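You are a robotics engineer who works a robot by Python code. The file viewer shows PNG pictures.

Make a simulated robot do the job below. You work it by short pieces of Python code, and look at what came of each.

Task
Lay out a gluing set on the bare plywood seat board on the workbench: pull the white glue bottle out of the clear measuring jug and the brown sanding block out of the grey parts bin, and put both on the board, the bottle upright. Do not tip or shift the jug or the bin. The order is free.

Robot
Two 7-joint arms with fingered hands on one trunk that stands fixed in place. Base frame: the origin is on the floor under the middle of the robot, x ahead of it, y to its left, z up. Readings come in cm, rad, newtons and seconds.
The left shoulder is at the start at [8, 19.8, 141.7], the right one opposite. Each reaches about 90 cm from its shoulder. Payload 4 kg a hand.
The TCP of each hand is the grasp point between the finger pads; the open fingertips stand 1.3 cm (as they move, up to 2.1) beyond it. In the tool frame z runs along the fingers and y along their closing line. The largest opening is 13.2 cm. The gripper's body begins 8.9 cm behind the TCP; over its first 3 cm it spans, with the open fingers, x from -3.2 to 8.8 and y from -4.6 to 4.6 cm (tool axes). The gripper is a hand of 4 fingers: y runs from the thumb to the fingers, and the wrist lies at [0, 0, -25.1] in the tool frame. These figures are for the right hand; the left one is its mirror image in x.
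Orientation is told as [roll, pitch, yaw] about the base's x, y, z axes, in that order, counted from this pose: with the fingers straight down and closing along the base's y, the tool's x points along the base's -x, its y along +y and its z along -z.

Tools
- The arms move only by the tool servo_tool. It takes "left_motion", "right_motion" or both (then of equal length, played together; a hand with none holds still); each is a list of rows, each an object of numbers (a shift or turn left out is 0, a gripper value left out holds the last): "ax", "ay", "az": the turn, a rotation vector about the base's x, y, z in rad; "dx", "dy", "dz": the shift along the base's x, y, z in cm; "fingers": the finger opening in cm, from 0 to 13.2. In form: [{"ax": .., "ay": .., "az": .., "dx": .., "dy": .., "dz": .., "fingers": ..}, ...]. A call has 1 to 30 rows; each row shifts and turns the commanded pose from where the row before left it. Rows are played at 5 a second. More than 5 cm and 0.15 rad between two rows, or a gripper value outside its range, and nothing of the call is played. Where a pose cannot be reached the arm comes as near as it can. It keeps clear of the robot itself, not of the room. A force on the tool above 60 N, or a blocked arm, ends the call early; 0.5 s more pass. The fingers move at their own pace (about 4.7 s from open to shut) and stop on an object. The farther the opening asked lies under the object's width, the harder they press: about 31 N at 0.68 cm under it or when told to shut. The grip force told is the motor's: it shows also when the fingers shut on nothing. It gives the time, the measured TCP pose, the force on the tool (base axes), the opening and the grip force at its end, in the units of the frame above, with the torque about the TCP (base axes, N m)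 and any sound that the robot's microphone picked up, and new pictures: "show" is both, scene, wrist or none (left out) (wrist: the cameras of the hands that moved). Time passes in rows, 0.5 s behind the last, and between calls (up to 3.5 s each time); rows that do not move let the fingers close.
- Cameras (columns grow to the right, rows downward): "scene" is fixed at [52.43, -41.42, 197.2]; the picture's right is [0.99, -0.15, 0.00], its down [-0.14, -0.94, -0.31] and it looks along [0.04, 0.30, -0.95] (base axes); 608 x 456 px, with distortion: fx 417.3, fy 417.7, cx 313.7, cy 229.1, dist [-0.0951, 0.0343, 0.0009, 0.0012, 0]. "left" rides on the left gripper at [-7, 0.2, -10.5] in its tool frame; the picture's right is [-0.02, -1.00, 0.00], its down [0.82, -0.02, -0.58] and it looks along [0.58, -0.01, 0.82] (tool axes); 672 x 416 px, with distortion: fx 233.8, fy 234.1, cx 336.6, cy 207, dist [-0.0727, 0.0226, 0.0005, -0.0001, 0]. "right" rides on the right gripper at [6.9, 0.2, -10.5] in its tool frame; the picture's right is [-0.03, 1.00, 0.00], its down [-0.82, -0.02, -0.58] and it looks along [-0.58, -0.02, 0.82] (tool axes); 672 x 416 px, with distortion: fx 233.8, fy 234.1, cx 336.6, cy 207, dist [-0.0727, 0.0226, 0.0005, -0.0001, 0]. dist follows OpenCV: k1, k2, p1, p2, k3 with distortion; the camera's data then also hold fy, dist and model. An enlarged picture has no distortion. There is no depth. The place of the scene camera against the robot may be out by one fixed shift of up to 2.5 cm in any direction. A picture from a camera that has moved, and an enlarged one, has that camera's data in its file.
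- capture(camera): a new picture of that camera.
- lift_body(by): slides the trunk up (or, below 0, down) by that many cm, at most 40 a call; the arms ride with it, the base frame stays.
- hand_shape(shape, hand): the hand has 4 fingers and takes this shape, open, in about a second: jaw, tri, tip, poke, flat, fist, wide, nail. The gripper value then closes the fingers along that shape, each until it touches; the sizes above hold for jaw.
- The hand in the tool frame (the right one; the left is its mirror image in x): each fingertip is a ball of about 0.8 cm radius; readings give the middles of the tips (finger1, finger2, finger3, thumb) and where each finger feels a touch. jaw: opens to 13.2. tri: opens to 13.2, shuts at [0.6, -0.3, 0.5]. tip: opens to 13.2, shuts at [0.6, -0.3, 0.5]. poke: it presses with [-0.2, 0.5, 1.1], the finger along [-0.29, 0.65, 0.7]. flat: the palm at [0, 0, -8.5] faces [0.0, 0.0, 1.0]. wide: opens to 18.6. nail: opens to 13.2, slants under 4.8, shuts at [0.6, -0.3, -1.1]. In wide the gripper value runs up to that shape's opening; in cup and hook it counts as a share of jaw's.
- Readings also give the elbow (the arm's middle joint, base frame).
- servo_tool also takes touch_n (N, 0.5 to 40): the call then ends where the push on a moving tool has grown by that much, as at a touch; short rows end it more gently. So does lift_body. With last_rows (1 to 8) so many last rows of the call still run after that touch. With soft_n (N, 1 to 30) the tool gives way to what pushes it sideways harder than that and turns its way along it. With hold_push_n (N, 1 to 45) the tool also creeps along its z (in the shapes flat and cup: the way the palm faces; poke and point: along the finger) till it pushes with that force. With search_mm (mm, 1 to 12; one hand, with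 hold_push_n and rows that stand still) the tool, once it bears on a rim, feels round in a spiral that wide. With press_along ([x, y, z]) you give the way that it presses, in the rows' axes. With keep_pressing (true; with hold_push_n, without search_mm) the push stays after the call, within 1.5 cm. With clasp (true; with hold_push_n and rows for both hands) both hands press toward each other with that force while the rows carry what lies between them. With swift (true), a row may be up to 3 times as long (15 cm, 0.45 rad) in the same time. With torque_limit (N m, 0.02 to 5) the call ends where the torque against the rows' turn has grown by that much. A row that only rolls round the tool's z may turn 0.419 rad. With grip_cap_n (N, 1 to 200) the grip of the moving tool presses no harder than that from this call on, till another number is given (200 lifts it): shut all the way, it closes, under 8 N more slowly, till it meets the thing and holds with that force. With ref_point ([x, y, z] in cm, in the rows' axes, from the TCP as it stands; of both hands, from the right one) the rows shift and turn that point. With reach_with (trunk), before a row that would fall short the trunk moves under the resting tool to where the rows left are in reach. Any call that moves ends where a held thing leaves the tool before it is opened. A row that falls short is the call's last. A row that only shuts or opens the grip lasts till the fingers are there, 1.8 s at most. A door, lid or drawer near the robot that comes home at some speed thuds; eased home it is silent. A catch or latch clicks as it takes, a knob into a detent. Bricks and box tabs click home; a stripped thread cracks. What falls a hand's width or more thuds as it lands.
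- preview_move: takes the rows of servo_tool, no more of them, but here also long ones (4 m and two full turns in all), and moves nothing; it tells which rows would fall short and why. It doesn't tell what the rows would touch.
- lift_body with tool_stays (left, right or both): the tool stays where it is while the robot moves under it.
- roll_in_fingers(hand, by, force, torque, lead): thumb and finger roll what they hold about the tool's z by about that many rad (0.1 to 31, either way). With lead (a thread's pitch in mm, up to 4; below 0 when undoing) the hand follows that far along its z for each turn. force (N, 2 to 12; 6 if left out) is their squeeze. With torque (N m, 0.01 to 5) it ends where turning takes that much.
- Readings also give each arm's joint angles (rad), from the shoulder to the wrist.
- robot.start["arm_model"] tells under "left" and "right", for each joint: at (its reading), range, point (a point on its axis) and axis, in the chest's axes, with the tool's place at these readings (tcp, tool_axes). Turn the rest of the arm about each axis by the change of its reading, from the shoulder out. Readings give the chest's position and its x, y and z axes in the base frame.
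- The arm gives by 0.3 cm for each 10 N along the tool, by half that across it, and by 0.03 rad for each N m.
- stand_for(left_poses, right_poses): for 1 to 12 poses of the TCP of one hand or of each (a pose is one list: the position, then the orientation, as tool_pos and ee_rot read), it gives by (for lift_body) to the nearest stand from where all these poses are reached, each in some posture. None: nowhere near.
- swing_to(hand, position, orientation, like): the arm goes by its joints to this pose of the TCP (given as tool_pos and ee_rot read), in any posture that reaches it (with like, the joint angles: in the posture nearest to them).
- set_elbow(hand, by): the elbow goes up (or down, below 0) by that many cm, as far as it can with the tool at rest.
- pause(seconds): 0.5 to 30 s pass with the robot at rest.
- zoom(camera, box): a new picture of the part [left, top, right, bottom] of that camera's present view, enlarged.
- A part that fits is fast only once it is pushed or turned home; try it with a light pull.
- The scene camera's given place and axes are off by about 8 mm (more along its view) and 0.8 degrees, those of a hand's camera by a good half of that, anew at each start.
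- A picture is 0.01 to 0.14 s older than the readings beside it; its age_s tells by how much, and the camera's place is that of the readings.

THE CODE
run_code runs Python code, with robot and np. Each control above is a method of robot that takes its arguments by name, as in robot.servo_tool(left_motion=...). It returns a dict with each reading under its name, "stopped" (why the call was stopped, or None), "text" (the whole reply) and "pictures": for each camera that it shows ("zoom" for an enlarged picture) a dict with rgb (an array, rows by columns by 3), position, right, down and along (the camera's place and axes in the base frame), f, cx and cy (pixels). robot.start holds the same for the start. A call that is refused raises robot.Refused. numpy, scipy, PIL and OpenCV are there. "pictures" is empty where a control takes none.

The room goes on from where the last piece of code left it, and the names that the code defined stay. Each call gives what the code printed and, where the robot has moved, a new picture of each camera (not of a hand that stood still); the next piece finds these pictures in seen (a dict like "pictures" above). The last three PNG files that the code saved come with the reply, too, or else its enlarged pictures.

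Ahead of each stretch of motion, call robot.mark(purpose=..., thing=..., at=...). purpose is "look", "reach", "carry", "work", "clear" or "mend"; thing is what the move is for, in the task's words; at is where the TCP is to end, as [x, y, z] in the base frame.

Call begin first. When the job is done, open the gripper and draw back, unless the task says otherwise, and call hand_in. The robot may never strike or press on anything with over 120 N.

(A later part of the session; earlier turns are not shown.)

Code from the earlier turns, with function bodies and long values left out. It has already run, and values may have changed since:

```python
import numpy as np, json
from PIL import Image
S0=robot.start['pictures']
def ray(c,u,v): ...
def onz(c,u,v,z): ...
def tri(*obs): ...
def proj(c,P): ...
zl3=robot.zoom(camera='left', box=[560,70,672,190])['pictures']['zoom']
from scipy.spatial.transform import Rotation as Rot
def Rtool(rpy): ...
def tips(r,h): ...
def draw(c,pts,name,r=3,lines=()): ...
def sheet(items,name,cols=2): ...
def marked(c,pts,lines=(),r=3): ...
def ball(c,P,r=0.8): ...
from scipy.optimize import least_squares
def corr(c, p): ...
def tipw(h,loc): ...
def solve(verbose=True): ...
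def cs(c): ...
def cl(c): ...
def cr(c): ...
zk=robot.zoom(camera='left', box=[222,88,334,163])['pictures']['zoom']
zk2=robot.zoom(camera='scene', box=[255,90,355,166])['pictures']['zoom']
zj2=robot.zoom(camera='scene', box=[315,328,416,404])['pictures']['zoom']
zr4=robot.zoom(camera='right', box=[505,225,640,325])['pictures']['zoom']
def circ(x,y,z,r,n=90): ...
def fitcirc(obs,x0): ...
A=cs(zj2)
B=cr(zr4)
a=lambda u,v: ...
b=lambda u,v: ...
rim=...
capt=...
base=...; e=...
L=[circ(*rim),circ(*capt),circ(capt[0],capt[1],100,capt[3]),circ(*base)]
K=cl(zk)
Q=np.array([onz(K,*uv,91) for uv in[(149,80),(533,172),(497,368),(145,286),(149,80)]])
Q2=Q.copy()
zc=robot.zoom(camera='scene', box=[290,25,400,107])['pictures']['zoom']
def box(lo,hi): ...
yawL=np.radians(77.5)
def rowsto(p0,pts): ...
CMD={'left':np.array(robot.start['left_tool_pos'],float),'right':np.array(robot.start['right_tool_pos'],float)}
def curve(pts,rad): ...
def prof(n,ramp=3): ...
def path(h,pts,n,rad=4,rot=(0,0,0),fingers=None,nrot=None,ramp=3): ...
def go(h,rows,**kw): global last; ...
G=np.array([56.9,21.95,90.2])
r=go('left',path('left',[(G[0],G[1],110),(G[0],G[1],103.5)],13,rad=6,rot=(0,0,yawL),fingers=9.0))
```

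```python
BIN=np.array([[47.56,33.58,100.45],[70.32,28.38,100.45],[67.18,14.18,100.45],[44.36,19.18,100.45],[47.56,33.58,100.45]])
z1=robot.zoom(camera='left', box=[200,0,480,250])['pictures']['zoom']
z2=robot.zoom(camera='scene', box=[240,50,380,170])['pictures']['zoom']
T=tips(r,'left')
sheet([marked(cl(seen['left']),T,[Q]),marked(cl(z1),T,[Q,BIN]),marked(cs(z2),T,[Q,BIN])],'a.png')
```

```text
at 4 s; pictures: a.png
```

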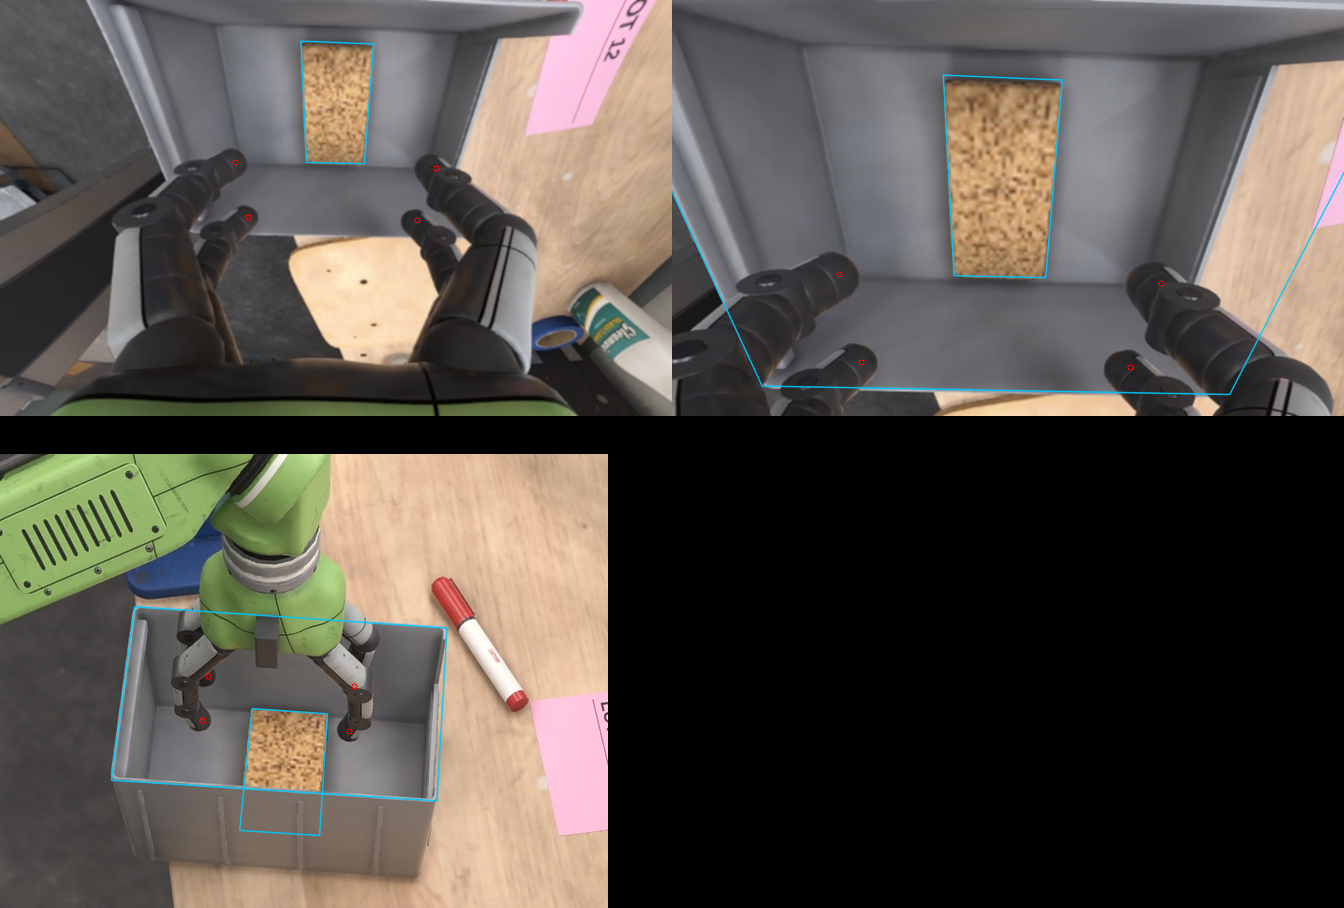

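```python
def ony(c,u,v,y):
    o,d=ray(c,u,v);return o+d*(y-o[1])/d[1]
p0=np.array(robot.start['left_tool_pos'])
for uv,y in(((91,232),-.65),((92,287),-.65),((88,205),.65),((422,240),-1.3),((465,200),-1.3),((392,228),-1.3),((455,166),1.3)):
    print(uv,ony(cs(zc),*uv,p0[1]+y)-p0)
def totool(c,r,h):
    R=Rtool(r[h+'_ee_rot']);d=dict(c);d['position']=R.T@(c['position']-np.array(r[h+'_tool_pos']))
    for k in('right','down','along'): d[k]=R.T@c[k]
    return d
print(tri((totool(cs(zc),robot.start,'left'),92,287),(totool(cs(z2),r,'left'),277,668-454)))
print(tri((totool(cs(zc),robot.start,'left'),91,232),(totool(cs(z2),r,'left'),278,631-454)))
u=np.array([np.cos(yawL),np.sin(yawL),0]);print((BIN-G)@u,(Q-G)@u)
```

```text
(91, 232) [-4.747 -0.65  13.716]
(92, 287) [-4.775 -0.65  10.731]
(88, 205) [-4.682  0.65  13.581]
(422, 240) [ 7.472 -1.3   11.941]
(465, 200) [ 8.819 -1.3   13.823]
(392, 228) [ 6.252 -1.3   12.796]
(455, 166) [ 9.121  1.3   12.549]
(array([  4.79,  -0.64, -10.66]), [0.03, 0.03])
(array([  4.69,  -0.86, -14.1 ]), [0.13, 0.13])
[ 9.333  9.182 -5.361 -5.418  9.333] [ 7.348 -3.563 -3.584  7.39   7.348]
at 4 s; pictures: none, as the robot has not moved
```

```python
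G=np.array([56.92,22.0,90.3])
robot.mark(purpose='reach',thing='brown sanding block',at=list(G))
rows=path('left',[G],9,fingers=8.4)+[dict(fingers=4.5),dict()]
r=go('left',rows,grip_cap_n=14)
```

```text
time: 7.2
left_tool_pos: [56.59, 22.11, 90.34]
left_ee_rot: [0.002, -0.002, 1.352]
left_ft_force: [-1.1, 0.3, 0.8]
left_mean force: [-0.17, 0.53, 0.12]
left_wrist_torque: [-0.04, -0.01, 0.01]
left_opening: 5.62
left_finger_force: 14.4
left_shape: jaw
left_fingertips: [[-1.82, 3.6, 0.47], [1.79, 3.68, 0.45], [1.74, -3.6, 0.54], [-1.82, -3.62, 0.54]]
left_touch: [[-1.79, 3.1, 0.52], [1.8, 3.11, 0.48], [1.84, -3.12, 0.52], [-1.84, -3.05, 0.44]]
left_joint angles: [0.051, 0.18, 0.628, 0.86, 2.452, 2.051, -0.958]
left_elbow: [25.66, 20.6, 116.13]
left joints allow a turn about the tool's z of: [2.094, -4.014]
chest position: [0.36, -0.22, 141.77]
stopped: None cmd [56.92 22.   90.3 ]
at 7 s; pictures: scene, left
```

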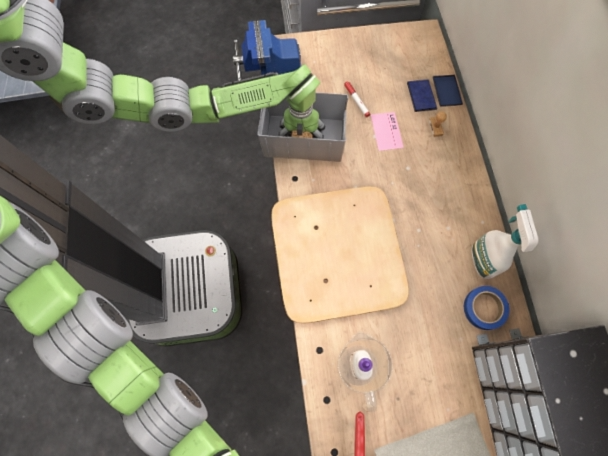

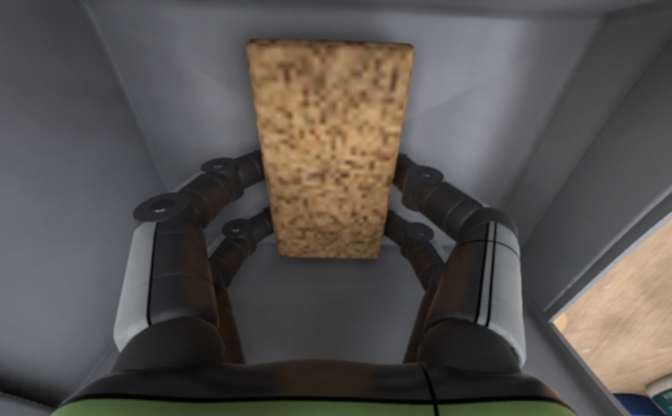

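```python
PB=np.array([62,-7.0,91.15])
robot.mark(purpose='carry',thing='brown sanding block',at=list(PB))
r=go('left',path('left',[(G[0],G[1],108),(PB[0],PB[1],106),(PB[0],PB[1],92.3)],21,rad=[4.5,9]))
if not r['stopped'] and r['left_opening']>5:
    r=go('left',[dict(dz=-0.25)]*7,touch_n=3)
```

```text
time: 8.9
left_tool_pos: [56.82, 20.7, 106.8]
left_ee_rot: [0.0, -0.004, 1.352]
left_ft_force: [0.3, 0.4, -0.8]
left_wrist_torque: [0.0, -0.02, 0.0]
left_opening: 4.33
left_finger_force: 0.0
left_shape: jaw
left_fingertips: [[-1.79, 3.05, 0.61], [1.87, 2.96, 0.43], [1.8, -3.0, 0.51], [-1.73, -2.94, 0.47]]
left_joint angles: [0.023, 0.124, 1.119, 0.744, 2.063, 2.616, -1.318]
left_elbow: [27.31, 20.15, 122.71]
left joints allow a turn about the tool's z of: [1.92, -4.538]
chest position: [0.32, -0.33, 141.7]
stopped in row 7 (left hand): the held thing left the tool; the commanded pose is now the measured one
stopped: stopped in row 7 (left hand): the held thing left the tool; the commanded pose is now the measured one cmd [ 56.82  20.7  106.8 ]
at 9 s; pictures: scene, left
```

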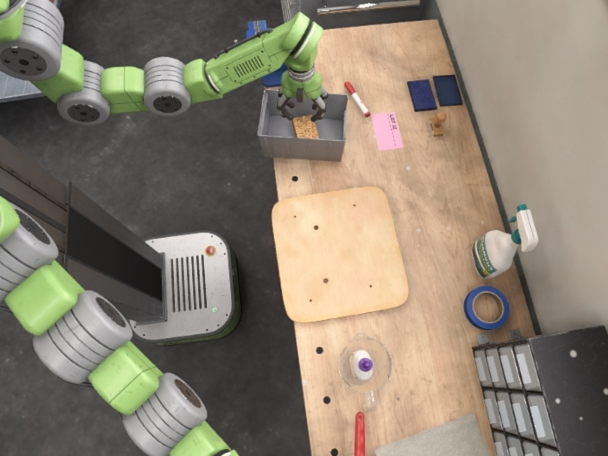

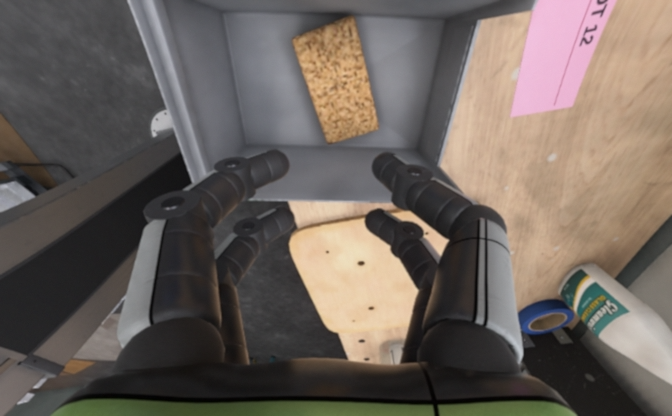

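```python
print(r['text'])
rr=r
z3=robot.zoom(camera='left', box=[220,0,460,165])['pictures']['zoom']
z4=robot.zoom(camera='scene', box=[250,80,360,170])['pictures']['zoom']
T=tips(r,'left');L3=seen['left']
sheet([marked(cl(seen['left']),T,[Q]),marked(cl(z3),T,[Q,BIN]),marked(cs(z4),T,[Q,BIN]),z4['rgb']],'a.png')
```

```text
time: 8.9
left_tool_pos: [56.82, 20.7, 106.8]
left_ee_rot: [0.0, -0.004, 1.352]
left_ft_force: [0.3, 0.4, -0.8]
left_wrist_torque: [0.0, -0.02, 0.0]
left_opening: 4.33
left_finger_force: 0.0
left_shape: jaw
left_fingertips: [[-1.79, 3.05, 0.61], [1.87, 2.96, 0.43], [1.8, -3.0, 0.51], [-1.73, -2.94, 0.47]]
left_joint angles: [0.023, 0.124, 1.119, 0.744, 2.063, 2.616, -1.318]
left_elbow: [27.31, 20.15, 122.71]
right_tool_pos: [45.33, -69.32, 107.57]
right_ee_rot: [0.003, 0.001, -0.001]
right_ft_force: [-0.2, -0.7, -0.8]
right_wrist_torque: [-0.01, 0.01, 0.02]
right_opening: 13.17
right_finger_force: 0.1
right_shape: jaw
right_fingertips: [[1.83, 7.32, 0.55], [-1.83, 7.32, 0.4], [-1.83, -7.35, 0.51], [1.76, -7.37, 0.5]]
right_joint angles: [0.927, 1.143, -0.166, 0.86, 2.285, 2.327, -0.215]
right_elbow: [26.81, -45.05, 128.54]
left joints allow a turn about the tool's z of: [1.92, -4.538]
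trunk travel left (down, up): [-82.7, 1.3]
chest position: [0.32, -0.33, 141.7]
chest axes: [[1.0, 0.0, -0.0025], [0.0, 1.0, 0.0019], [0.0025, -0.0019, 1.0]]
stopped in row 7 (left hand): the held thing left the tool; the commanded pose is now the measured one
at 9 s; pictures: a.png
```

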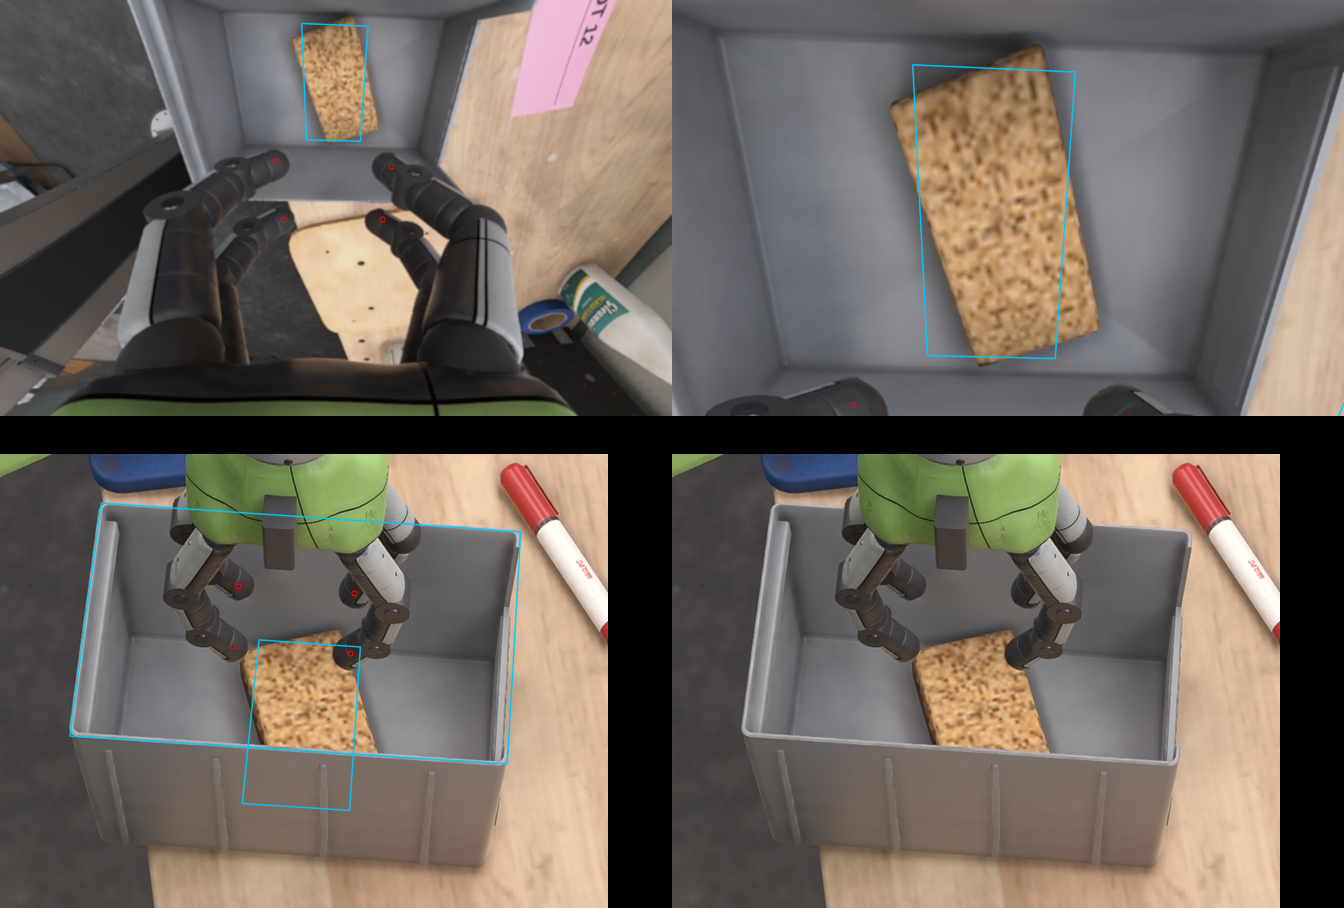

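```python
def fromtool(ct,pos,rpy):
    R=Rtool(rpy);d=dict(ct);d['position']=np.array(pos)+R@ct['position']
    for k in('right','down','along'): d[k]=R@ct[k]
    return d
ctL=totool(cl(S0['left']),robot.start,'left')
cg=fromtool(ctL,[56.59,22.11,90.34],[0.002,-0.002,1.352])
for g,k,m in zip([(414,44),(378,258),(279,257),(247,41)],[(149,80),(533,172),(497,368),(145,286)],[(390,84),(374,277),(283,276),(274,80)]):
    print(tri((cg,*g),(K,*k),(cl(z1),*m)),onz(cg,*g,91.0))
for z in(90.8,91.0):
    QN=np.array([onz(cl(z3),u-672,v,z) for u,v in[(1043,44),(1100,329),(981,367),(890,105)]])
    print(QN,QN.mean(0),np.linalg.norm(QN-np.roll(QN,1,0),axis=1),np.degrees(np.arctan2(*(QN-np.roll(QN,1,0))[:,1::-1].T)))
print(tri((cl(z3),1043-672,44),(cs(z4),1012-672,630-454)),tri((cl(z3),890-672,105),(cs(z4),914-672,648-454)))
z5=robot.zoom(camera='scene', box=[280,105,335,146])['pictures']['zoom']
QN5=np.r_[QN,QN[:1]];QB=QN5.copy();QB[:,2]=88.15
sheet([z5['rgb'],marked(cs(z5),[],[QN5,QB])],'a.png')
```

```text
(array([61.28, 28.45, 90.69]), [0.22, 0.15, 0.22]) [60.968 28.493 91.   ]
(array([59.06, 17.76, 90.87]), [0.34, 0.13, 0.22]) [58.709 17.876 91.   ]
(array([53.08, 19.13, 91.09]), [0.24, 0.09, 0.16]) [52.778 19.081 91.   ]
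(array([55.61, 29.59, 91.69]), [0.18, 0.12, 0.06]) [55.214 29.706 91.   ]
[[60.359 29.495 90.8  ]
 [61.533 18.705 90.8  ]
 [55.57  17.958 90.8  ]
 [54.284 28.833 90.8  ]] [57.936 23.748 90.8  ] [ 6.111 10.854  6.01  10.951] [   6.221  -83.791 -172.854   96.743]
[[60.343 29.479 91.   ]
 [61.508 18.771 91.   ]
 [55.59  18.029 91.   ]
 [54.314 28.822 91.   ]] [57.939 23.775 91.   ] [ 6.065 10.772  5.964 10.868] [   6.221  -83.791 -172.854   96.743]
(array([60.32, 29.44, 91.51]), [0.02, 0.02]) (array([54.44, 28.78, 91.92]), [0.02, 0.02])
at 9 s; pictures: a.png
```

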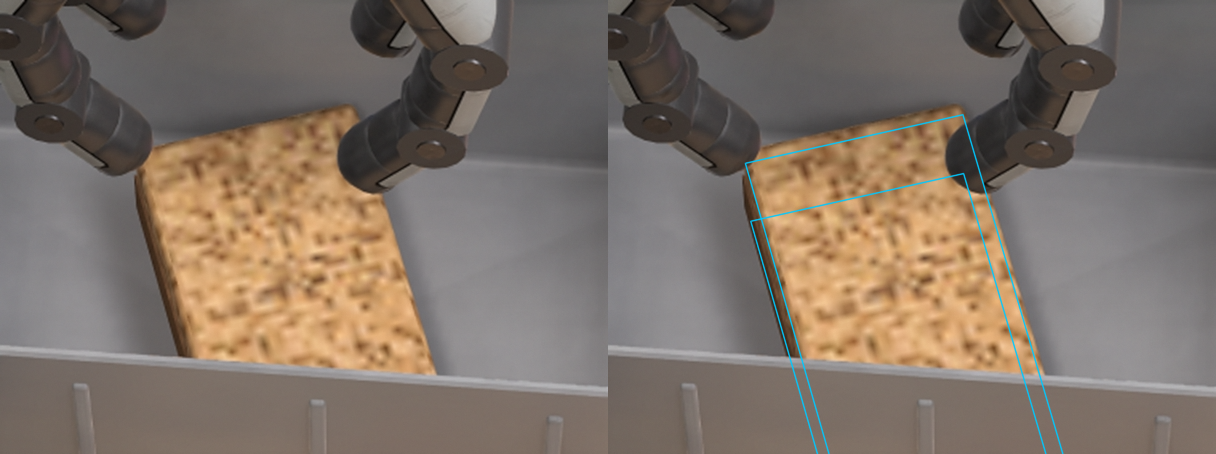

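```python
yaw2=np.radians(96.5)
Rt=Rot.from_rotvec(0.07*np.array([np.sin(yaw2),-np.cos(yaw2),0]))*Rot.from_euler('z',yaw2)
rv=(Rt*Rot.from_euler('xyz',rr['left_ee_rot']).inv()).as_rotvec()
G=np.array([58.02,23.75,90.0])
robot.mark(purpose='mend',thing='brown sanding block',at=list(G))
rows=path('left',[(G[0],G[1],101),G],14,rad=4,rot=rv,nrot=8,fingers=8.4)+[dict(fingers=4.0),dict(),dict()]
r=go('left',rows,grip_cap_n=30)
```

```text
time: 13.5
left_tool_pos: [58.14, 23.7, 89.95]
left_ee_rot: [0.0, -0.07, 1.688]
left_ft_force: [-1.0, 0.1, 2.0]
left_mean force: [0.14, -0.26, 1.08]
left_wrist_torque: [-0.02, 0.08, 0.01]
left_opening: 5.51
left_finger_force: 30.1
left_shape: jaw
left_fingertips: [[-1.78, 3.5, 0.49], [1.76, 3.5, 0.49], [1.85, -3.52, 0.45], [-1.81, -3.46, 0.45]]
left_touch: [[-1.77, 3.3, 0.48], [1.93, 3.17, 0.49], [1.79, -3.09, 0.5], [-1.75, -3.0, 0.48]]
left_joint angles: [0.051, 0.298, 0.487, 0.867, 2.398, 2.028, -0.616]
left_elbow: [27.17, 21.12, 116.0]
left joints allow a turn about the tool's z of: [2.443, -3.665]
chest position: [0.34, -0.29, 141.7]
stopped: None cmd [58.02 23.75 90.  ]
at 14 s; pictures: scene, left
```

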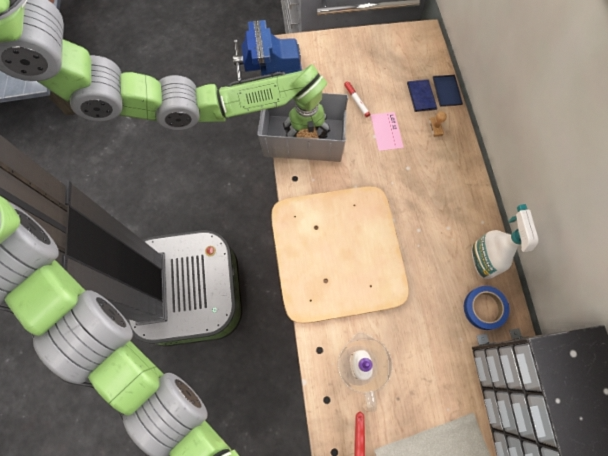

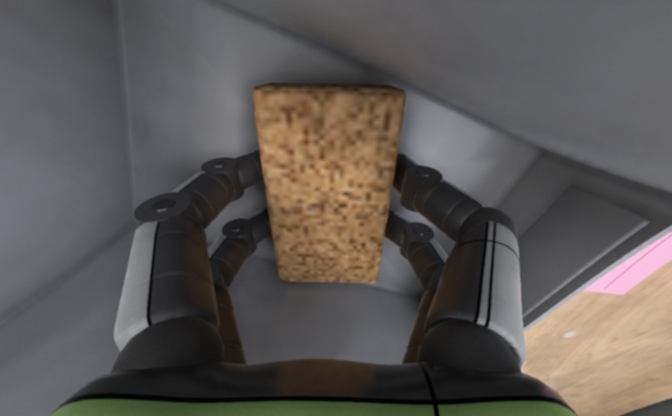

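```python
Lg=seen['left'];rg=r
PB=np.array([62,-5.0,90.85])
robot.mark(purpose='carry',thing='brown sanding block',at=list(PB))
r=go('left',path('left',[G+[0,0,3]],6,ramp=2),show='wrist')
sheet([Lg['rgb'],r['pictures']['left']['rgb']],'a.png')
```

```text
time: 15.1
left_tool_pos: [58.01, 23.73, 93.03]
left_ee_rot: [-0.003, -0.071, 1.688]
left_ft_force: [0.1, 0.2, -0.4]
left_wrist_torque: [0.01, 0.01, 0.02]
left_opening: 5.51
left_finger_force: 30.3
left_shape: jaw
left_fingertips: [[-1.78, 3.5, 0.49], [1.76, 3.5, 0.49], [1.85, -3.52, 0.45], [-1.81, -3.46, 0.45]]
left_touch: [[-1.79, 3.16, 0.46], [1.81, 3.14, 0.57], [1.78, -3.02, 0.52], [-1.8, -2.9, 0.53]]
left_joint angles: [0.049, 0.26, 0.576, 0.895, 2.328, 2.149, -0.688]
left_elbow: [27.3, 20.62, 116.76]
left joints allow a turn about the tool's z of: [2.443, -3.665]
chest position: [0.37, -0.28, 141.7]
stopped: None cmd [58.02 23.75 93.  ]
at 15 s; pictures: scene, left, a.png
```

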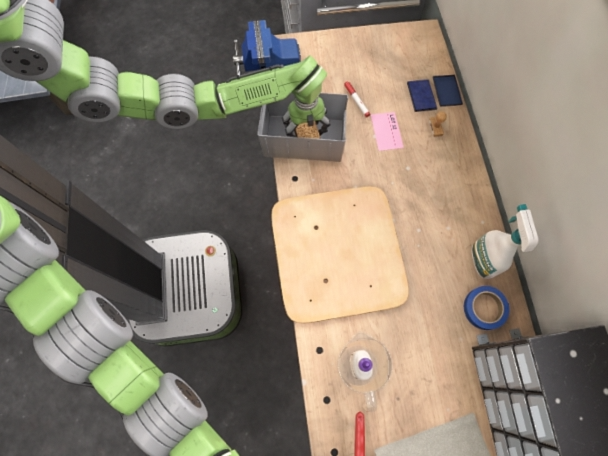

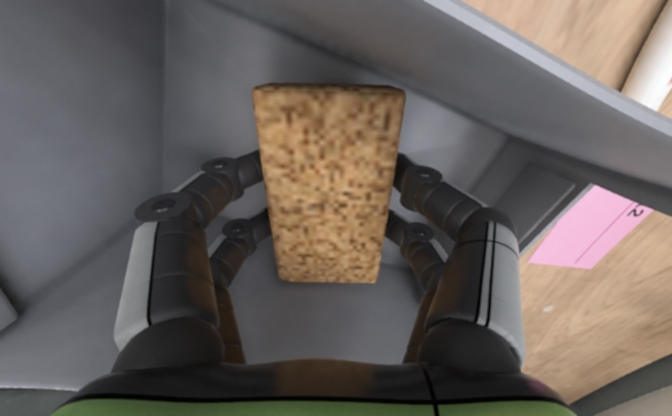

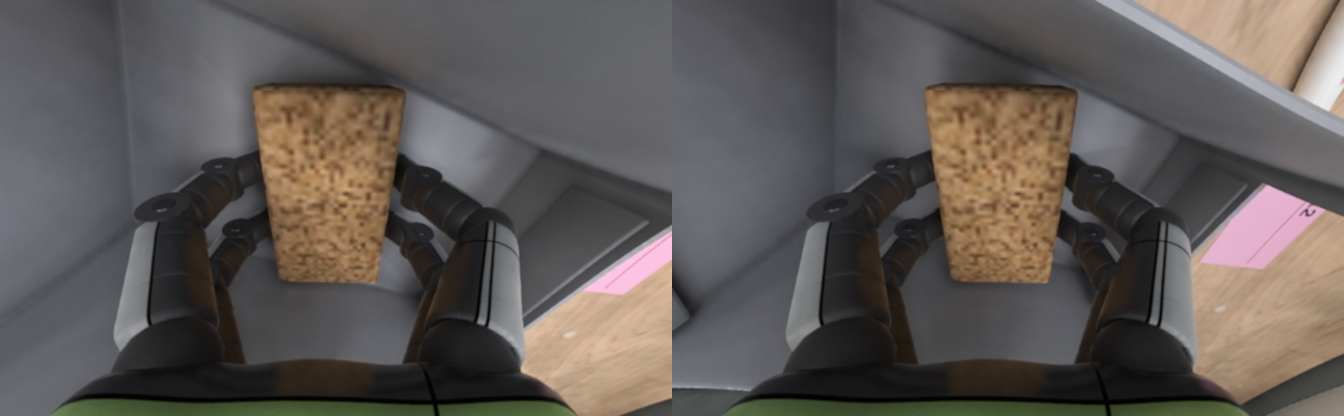

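```python
robot.mark(purpose='carry',thing='brown sanding block',at=list(PB))
r=go('left',path('left',[(G[0],G[1],107.5),(PB[0],PB[1],105),(PB[0],PB[1],91.9)],26,rad=[4.5,10]))
if not r['stopped'] and r['left_opening']>5:
    r=go('left',[dict(dz=-0.25)]*7,touch_n=3)
```

```text
time: 20.7
left_tool_pos: [62.21, -5.23, 92.21]
left_ee_rot: [-0.001, -0.071, 1.688]
left_ft_force: [-0.6, 0.0, -0.7]
left_wrist_torque: [0.03, 0.02, -0.02]
left_opening: 5.51
left_finger_force: 29.9
left_shape: jaw
left_fingertips: [[-1.78, 3.5, 0.49], [1.76, 3.5, 0.49], [1.85, -3.52, 0.45], [-1.81, -3.46, 0.45]]
left_touch: [[-1.75, 3.19, 0.49], [1.8, 3.1, 0.52], [1.76, -3.08, 0.45], [-1.83, -3.0, 0.51]]
left_joint angles: [-0.456, 1.124, -0.159, 0.382, 2.585, 1.653, 0.087]
left_elbow: [35.95, 6.09, 127.96]
left hand out of reach, approached as far as the arm can: row 26 (row 26: the arm is stretched; short by 0.7 cm and 0.0 rad)
left joints allow a turn about the tool's z of: [3.142, -2.793]
chest position: [0.49, -0.32, 141.73]
stopped: None cmd [62.  -5.  91.9]
time: 22.1
left_tool_pos: [61.88, -5.13, 91.46]
left_ee_rot: [-0.001, -0.071, 1.688]
left_ft_force: [0.6, 0.1, -0.2]
left_wrist_torque: [-0.03, -0.02, 0.02]
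left_opening: 5.51
left_finger_force: 29.4
left_shape: jaw
left_fingertips: [[-1.78, 3.5, 0.49], [1.76, 3.5, 0.49], [1.85, -3.52, 0.45], [-1.81, -3.46, 0.45]]
left_touch: [[-1.81, 3.14, 0.53], [1.81, 3.17, 0.49], [1.77, -3.02, 0.47], [-1.76, -2.99, 0.49]]
left_joint angles: [-0.456, 1.15, -0.188, 0.344, 2.608, 1.597, 0.113]
left_elbow: [35.97, 5.86, 128.17]
left hand out of reach, approached as far as the arm can: row 5 (row 5: the arm is stretched; short by 0.4 cm and 0.0 rad)
left joints allow a turn about the tool's z of: [3.142, -2.793]
chest position: [0.5, -0.32, 141.68]
stopped: None cmd [62.   -5.   90.15]
at 22 s; pictures: scene, left
```

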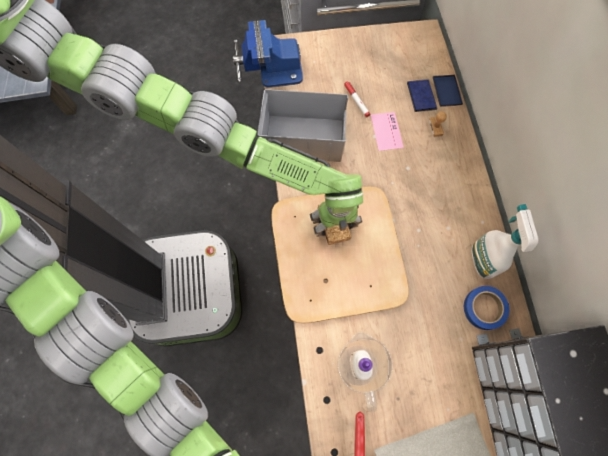

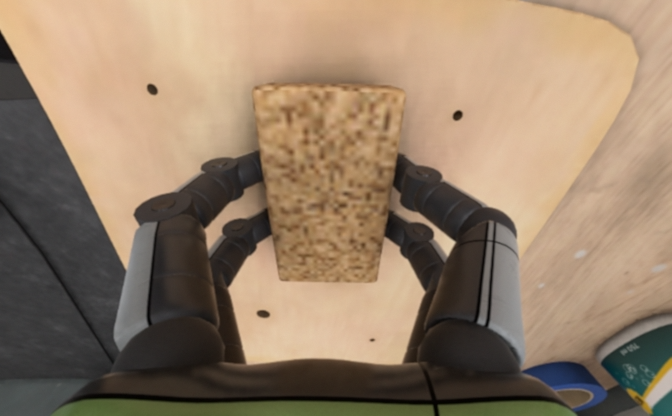

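```python
robot.mark(purpose='carry',thing='brown sanding block',at=[61.9,-5.1,90.8])
r=robot.lift_body(by=-1.4,touch_n=3)
print(r['text'])
```

```text
time: 23.5
left_tool_pos: [61.9, -5.01, 90.74]
left_ee_rot: [0.0, -0.068, 1.687]
left_ft_force: [-0.5, 1.0, 1.5]
left_wrist_torque: [-0.03, 0.0, -0.01]
left_opening: 5.51
left_finger_force: 30.1
left_shape: jaw
left_fingertips: [[-1.78, 3.5, 0.49], [1.76, 3.5, 0.49], [1.85, -3.52, 0.45], [-1.81, -3.46, 0.45]]
left_touch: [[-1.76, 3.06, 0.57], [1.89, 3.13, 0.48], [1.86, -3.17, 0.46], [-1.73, -3.1, 0.51]]
left_joint angles: [-0.454, 1.15, -0.192, 0.354, 2.604, 1.607, 0.106]
left_elbow: [36.13, 6.25, 127.43]
right_tool_pos: [45.33, -69.18, 106.62]
right_ee_rot: [0.005, 0.001, -0.001]
right_ft_force: [-0.3, 0.0, 0.3]
right_wrist_torque: [-0.01, 0.0, 0.04]
right_opening: 13.17
right_finger_force: 0.2
right_shape: jaw
right_fingertips: [[1.83, 7.32, 0.55], [-1.83, 7.32, 0.4], [-1.83, -7.35, 0.51], [1.76, -7.37, 0.5]]
right_joint angles: [0.925, 1.147, -0.176, 0.869, 2.281, 2.332, -0.216]
right_elbow: [27.01, -44.54, 127.15]
trunk travel left (down, up): [-81.7, 2.3]
chest position: [0.49, -0.32, 140.7]
chest axes: [[1.0, 0.0, -0.0033], [0.0, 1.0, 0.0025], [0.0033, -0.0025, 1.0]]
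stopped: the force on the tool changed by as much as was asked; the commanded pose is now the measured one
at 23 s; pictures: scene, right, left
```

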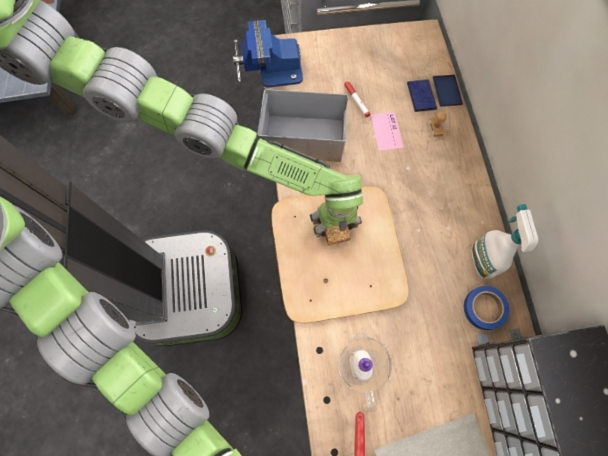

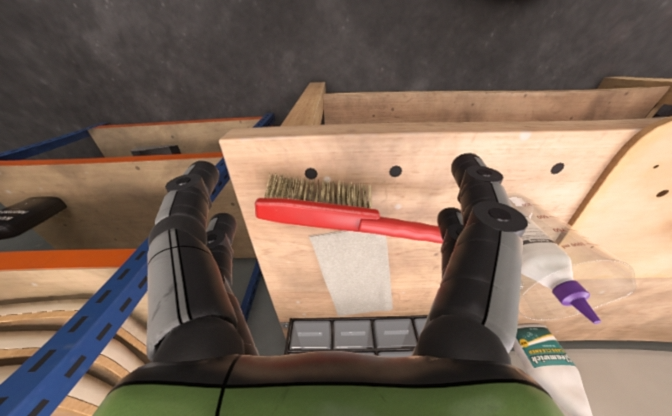

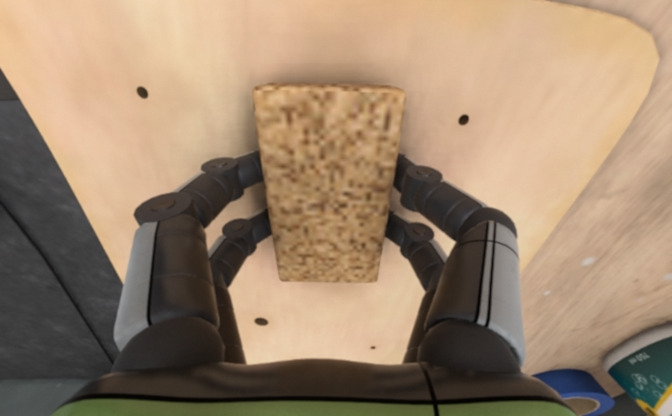

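```python
CMD['left']=np.array(r['left_tool_pos']);CMD['right']=np.array(r['right_tool_pos'])
E=(58,7,110)
rows=[dict(fingers=8.5)]+path('left',[CMD['left']+[0,0,9],E],10,rad=5)
pv=robot.preview_move(left_motion=rows)['text'];print(pv)
if 'every row' in pv:
    robot.mark(purpose='clear',thing='brown sanding block',at=list(E))
    r=go('left',rows)
print(robot.preview_move(right_motion=rowsto(CMD['right'],[((62.6,-41.5,110),0),((62.6,-41.5,102.5),0),((62.6,-41.5,120),0),((63,-30,120),0),((63.5,-19,118),0),((63.5,-19,103.),0),((63.5,-19,111),0),((55,-30,114),0)]))['text'])
```

```text
every row is in reach
left fingertips at the last pose, as now bent (base frame): [[54.0, 8.4, 109.7], [54.4, 4.9, 109.4], [61.4, 5.7, 109.5], [61.0, 9.3, 109.7]]
time: 27.2
left_tool_pos: [57.73, 6.96, 109.93]
left_ee_rot: [-0.004, -0.069, 1.687]
left_ft_force: [-0.3, 0.5, -0.1]
left_wrist_torque: [0.01, -0.04, 0.03]
left_opening: 8.71
left_finger_force: 0.0
left_shape: jaw
left_fingertips: [[-1.77, 4.98, 0.56], [1.77, 5.09, 0.58], [1.83, -5.19, 0.48], [-1.79, -5.04, 0.45]]
left_joint angles: [-0.281, 0.307, 1.105, 0.588, 1.902, 2.724, -0.801]
left_elbow: [29.42, 13.58, 125.43]
left joints allow a turn about the tool's z of: [2.443, -3.84]
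chest position: [0.45, -0.27, 140.73]
stopped: None cmd [ 58.   7. 110.]
every row is in reach
right fingertips at the last pose, as now bent (base frame): [[53.0, -22.4, 113.7], [56.6, -22.4, 113.7], [56.6, -37.2, 113.7], [53.0, -37.2, 113.7]]
at 27 s; pictures: scene, left
```

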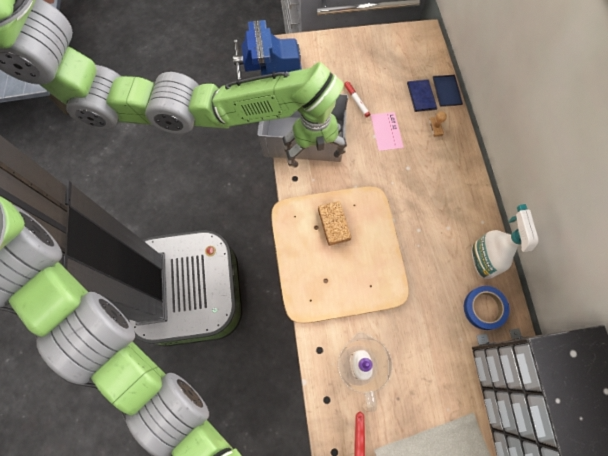

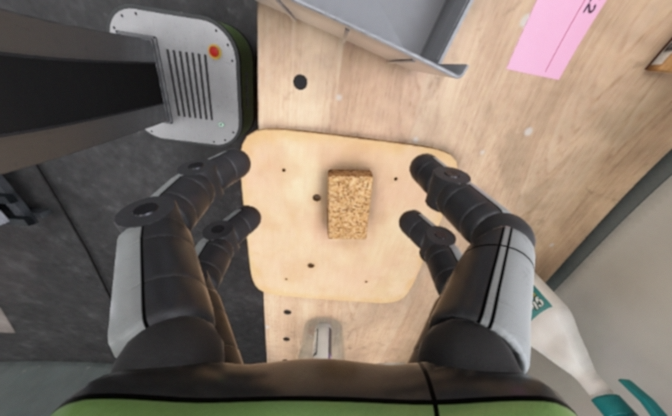

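```python
robot.mark(purpose='reach',thing='white glue bottle',at=[62.65,-41.5,102.55])
h=robot.hand_shape(shape='tri',hand='right');print(h['right_fingertips'],h['right_opening'],h['right_tool_pos'])
CMD['right']=np.array(h['right_tool_pos'])
r=go('right',path('right',[(60.5,-45,114),(62.65,-41.5,109.5)],15,rad=12,fingers=5.5))
```

```text
[[1.83, 7.32, 0.55], [-1.83, 7.32, 0.4], [-1.83, -7.35, 0.51], [1.76, -7.37, 0.5]] 13.17 [45.3, -69.18, 106.67]
time: 32.2
right_tool_pos: [62.53, -41.28, 109.83]
right_ee_rot: [0.003, 0.0, -0.001]
right_ft_force: [-0.2, -0.8, -0.3]
right_wrist_torque: [-0.02, -0.02, 0.04]
right_opening: 5.35
right_finger_force: 0.1
right_shape: tri
right_fingertips: [[1.82, 3.51, 0.45], [-1.71, 3.51, 0.53], [-1.81, -3.48, 0.51], [1.84, -3.53, 0.56]]
right_joint angles: [0.377, 0.881, 0.161, 0.991, 1.946, 2.754, -0.003]
right_elbow: [35.36, -30.59, 124.74]
right joints allow a turn about the tool's z of: [2.967, -3.316]
chest position: [0.42, -0.16, 140.8]
stopped: None cmd [ 62.65 -41.5  109.5 ]
at 32 s; pictures: scene, right
```

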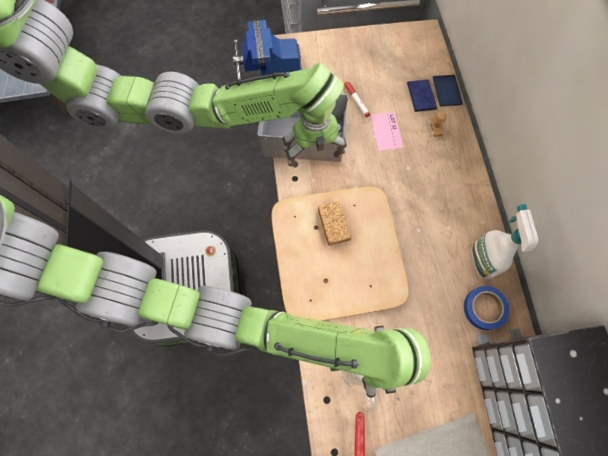

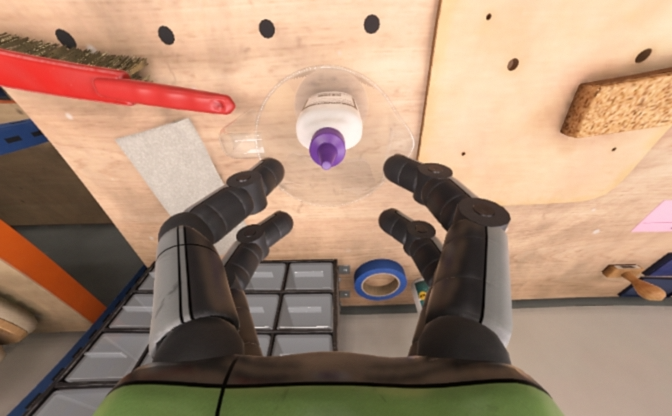

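```python
r5=r
z6=robot.zoom(camera='right', box=[270,85,390,180])['pictures']['zoom']
z7=robot.zoom(camera='right', box=[200,0,540,260])['pictures']['zoom']
T=tips(r,'right')
L=[circ(*rim),circ(62.05,-41.77,102.85,1.45),circ(62.05,-41.77,101.3,1.55),circ(62.1,-41.75,105.58,.3)]
P=[[52.8,-36.9,87.92],[52.8,-48.91,87.92],[56.96,-19.66,89.03],[52.37,-24.18,89.02]]
sheet([z6['rgb'],marked(cr(z6),[],L),marked(cr(z7),np.r_[T,P],L+[ball(cr(z7),t) for t in T]),marked(B,[],L)],'a.png')
```

```text
at 32 s; pictures: a.png
```

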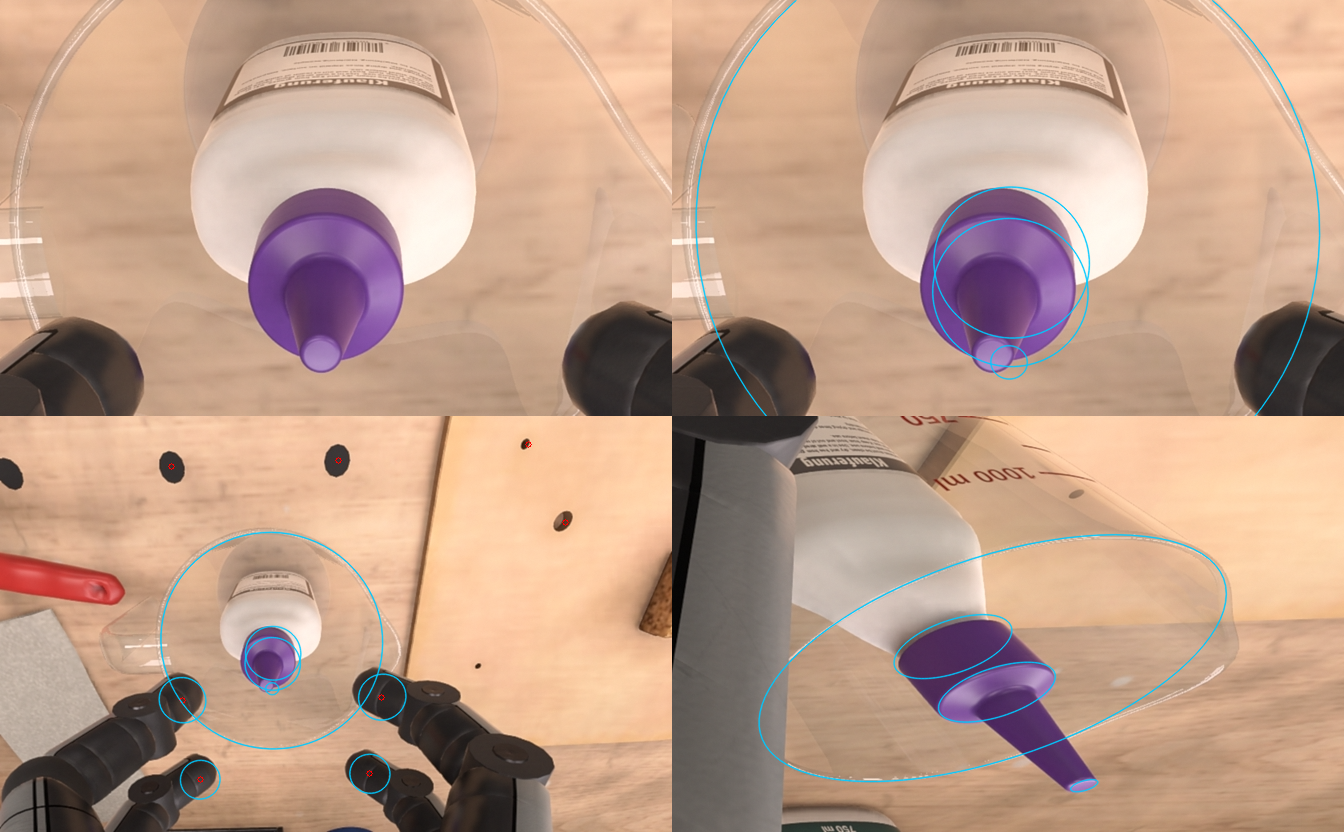

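```python
ctR=totool(cr(S0['right']),robot.start,'right')
c6=cr(z6)
tcp_now=c6['position']-Rtool(r5['right_ee_rot'])@ctR['position'];print('tcp by camera data',tcp_now,r5['right_tool_pos'])
print(tri((c6,321,354),b(1082,824)),onz(c6,321,354,105.58))
ct,e=fitcirc([(c6,248.5,287),(c6,404,287),(c6,326,214),(c6,270,337),(c6,383,336),b(1054,714),b(940,750),b(1030,700),b(990,706),b(955,727)],[62,-42,102,1.5]);print(ct,e)
cb,e=fitcirc([(c6,326,188),(c6,280,204),(c6,372,204),b(899,702),b(915,677),b(950,661),b(990,658)],[62,-42,101.3,1.5]);print(cb,e)
ri,e=fitcirc([(c6,19,200),(c6,45,70),(c6,105,3),(c6,540,3),(c6,35,315),b(790,698),b(860,648),b(940,608),b(860,818),b(790,803),b(960,808)],[62,-42,102,5.8]);print(ri,e)
print(ct[:3]-tcp_now)
```

```text
tcp by camera data [ 62.34  -41.39  109.719] [62.53, -41.28, 109.83]
(array([ 61.91, -42.  , 105.69]), [0.01, 0.01]) [ 61.949 -41.999 105.58 ]
[ 61.861 -41.973 102.989   1.422] [ 0.01  0.01 -0.04  0.03 -0.01 -0.02  0.01  0.03  0.07 -0.09]
[ 61.869 -42.012 101.461   1.393] [ 0.    0.    0.02 -0.01  0.02 -0.01 -0.02]
[ 61.831 -41.959 102.339   5.806] [-0.06  0.1  -0.01 -0.   -0.04  0.07 -0.07  0.    0.    0.02 -0.01]
[-0.479 -0.584 -6.731]
at 32 s; pictures: none, as the robot has not moved
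```

```python
GB=CMD['right']+[-0.45,-0.58,-7.12]
robot.mark(purpose='reach',thing='white glue bottle',at=[62.0,-41.9,102.6])
rows=path('right',[GB+[0,0,3],GB],7,rad=2,fingers=3.2)+[dict(fingers=0),dict(),dict()]
r=go('right',rows,grip_cap_n=30)
```

```text
time: 36.7
right_tool_pos: [62.05, -42.09, 102.36]
right_ee_rot: [0.003, 0.001, -0.001]
right_ft_force: [0.1, -0.1, 0.0]
right_mean force: [-0.09, 0.2, -0.06]
right_wrist_torque: [0.01, 0.06, 0.02]
right_opening: 0.01
right_finger_force: 21.4
right_shape: tri
right_fingertips: [[1.83, 0.82, 0.52], [-1.72, 0.43, 0.32], [-1.81, -0.45, 0.46], [1.96, -0.22, 0.38]]
right_touch: [[1.62, 0.39, 0.45], -, [-1.57, -0.15, 0.43], -]
right_joint angles: [0.391, 0.871, -0.012, 1.028, 2.224, 2.414, 0.26]
right_elbow: [33.93, -30.28, 121.98]
right joints allow a turn about the tool's z of: [2.618, -3.316]
chest position: [0.47, -0.18, 140.81]
stopped: None cmd [ 62.2  -42.08 102.38]
at 37 s; pictures: scene, right
```

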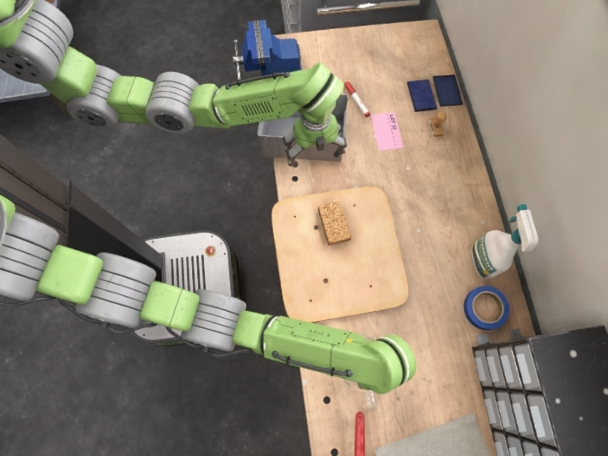

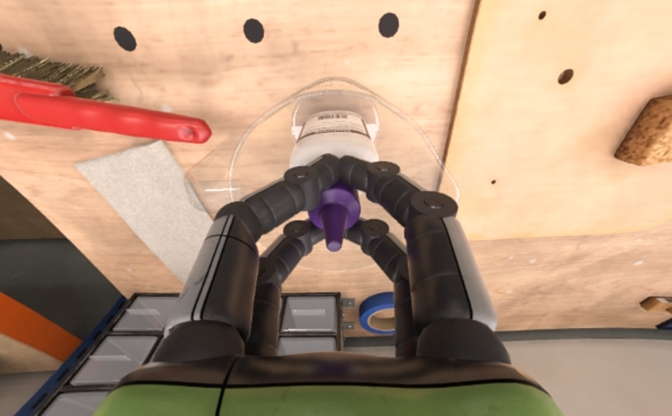

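```python
r6=r
z8=robot.zoom(camera='right', box=[270,135,400,265])['pictures']['zoom']
z9=robot.zoom(camera='left', box=[270,295,382,370])['pictures']['zoom']
T=tips(r,'right')
L=[circ(*ct),circ(*cb)]
sheet([z8['rgb'],marked(cr(z8),T,L+[ball(cr(z8),t) for t in T]),z9['rgb']],'a.png')
z10=robot.zoom(camera='right', box=[280,145,392,215])['pictures']['zoom']
z11=robot.zoom(camera='right', box=[280,190,392,260])['pictures']['zoom']
g=lambda c:(255*(c['rgb']/255.)**0.6).astype(np.uint8)
sheet([g(z10),g(z11)],'b.png')
```

```text
at 37 s; pictures: a.png, b.png
```

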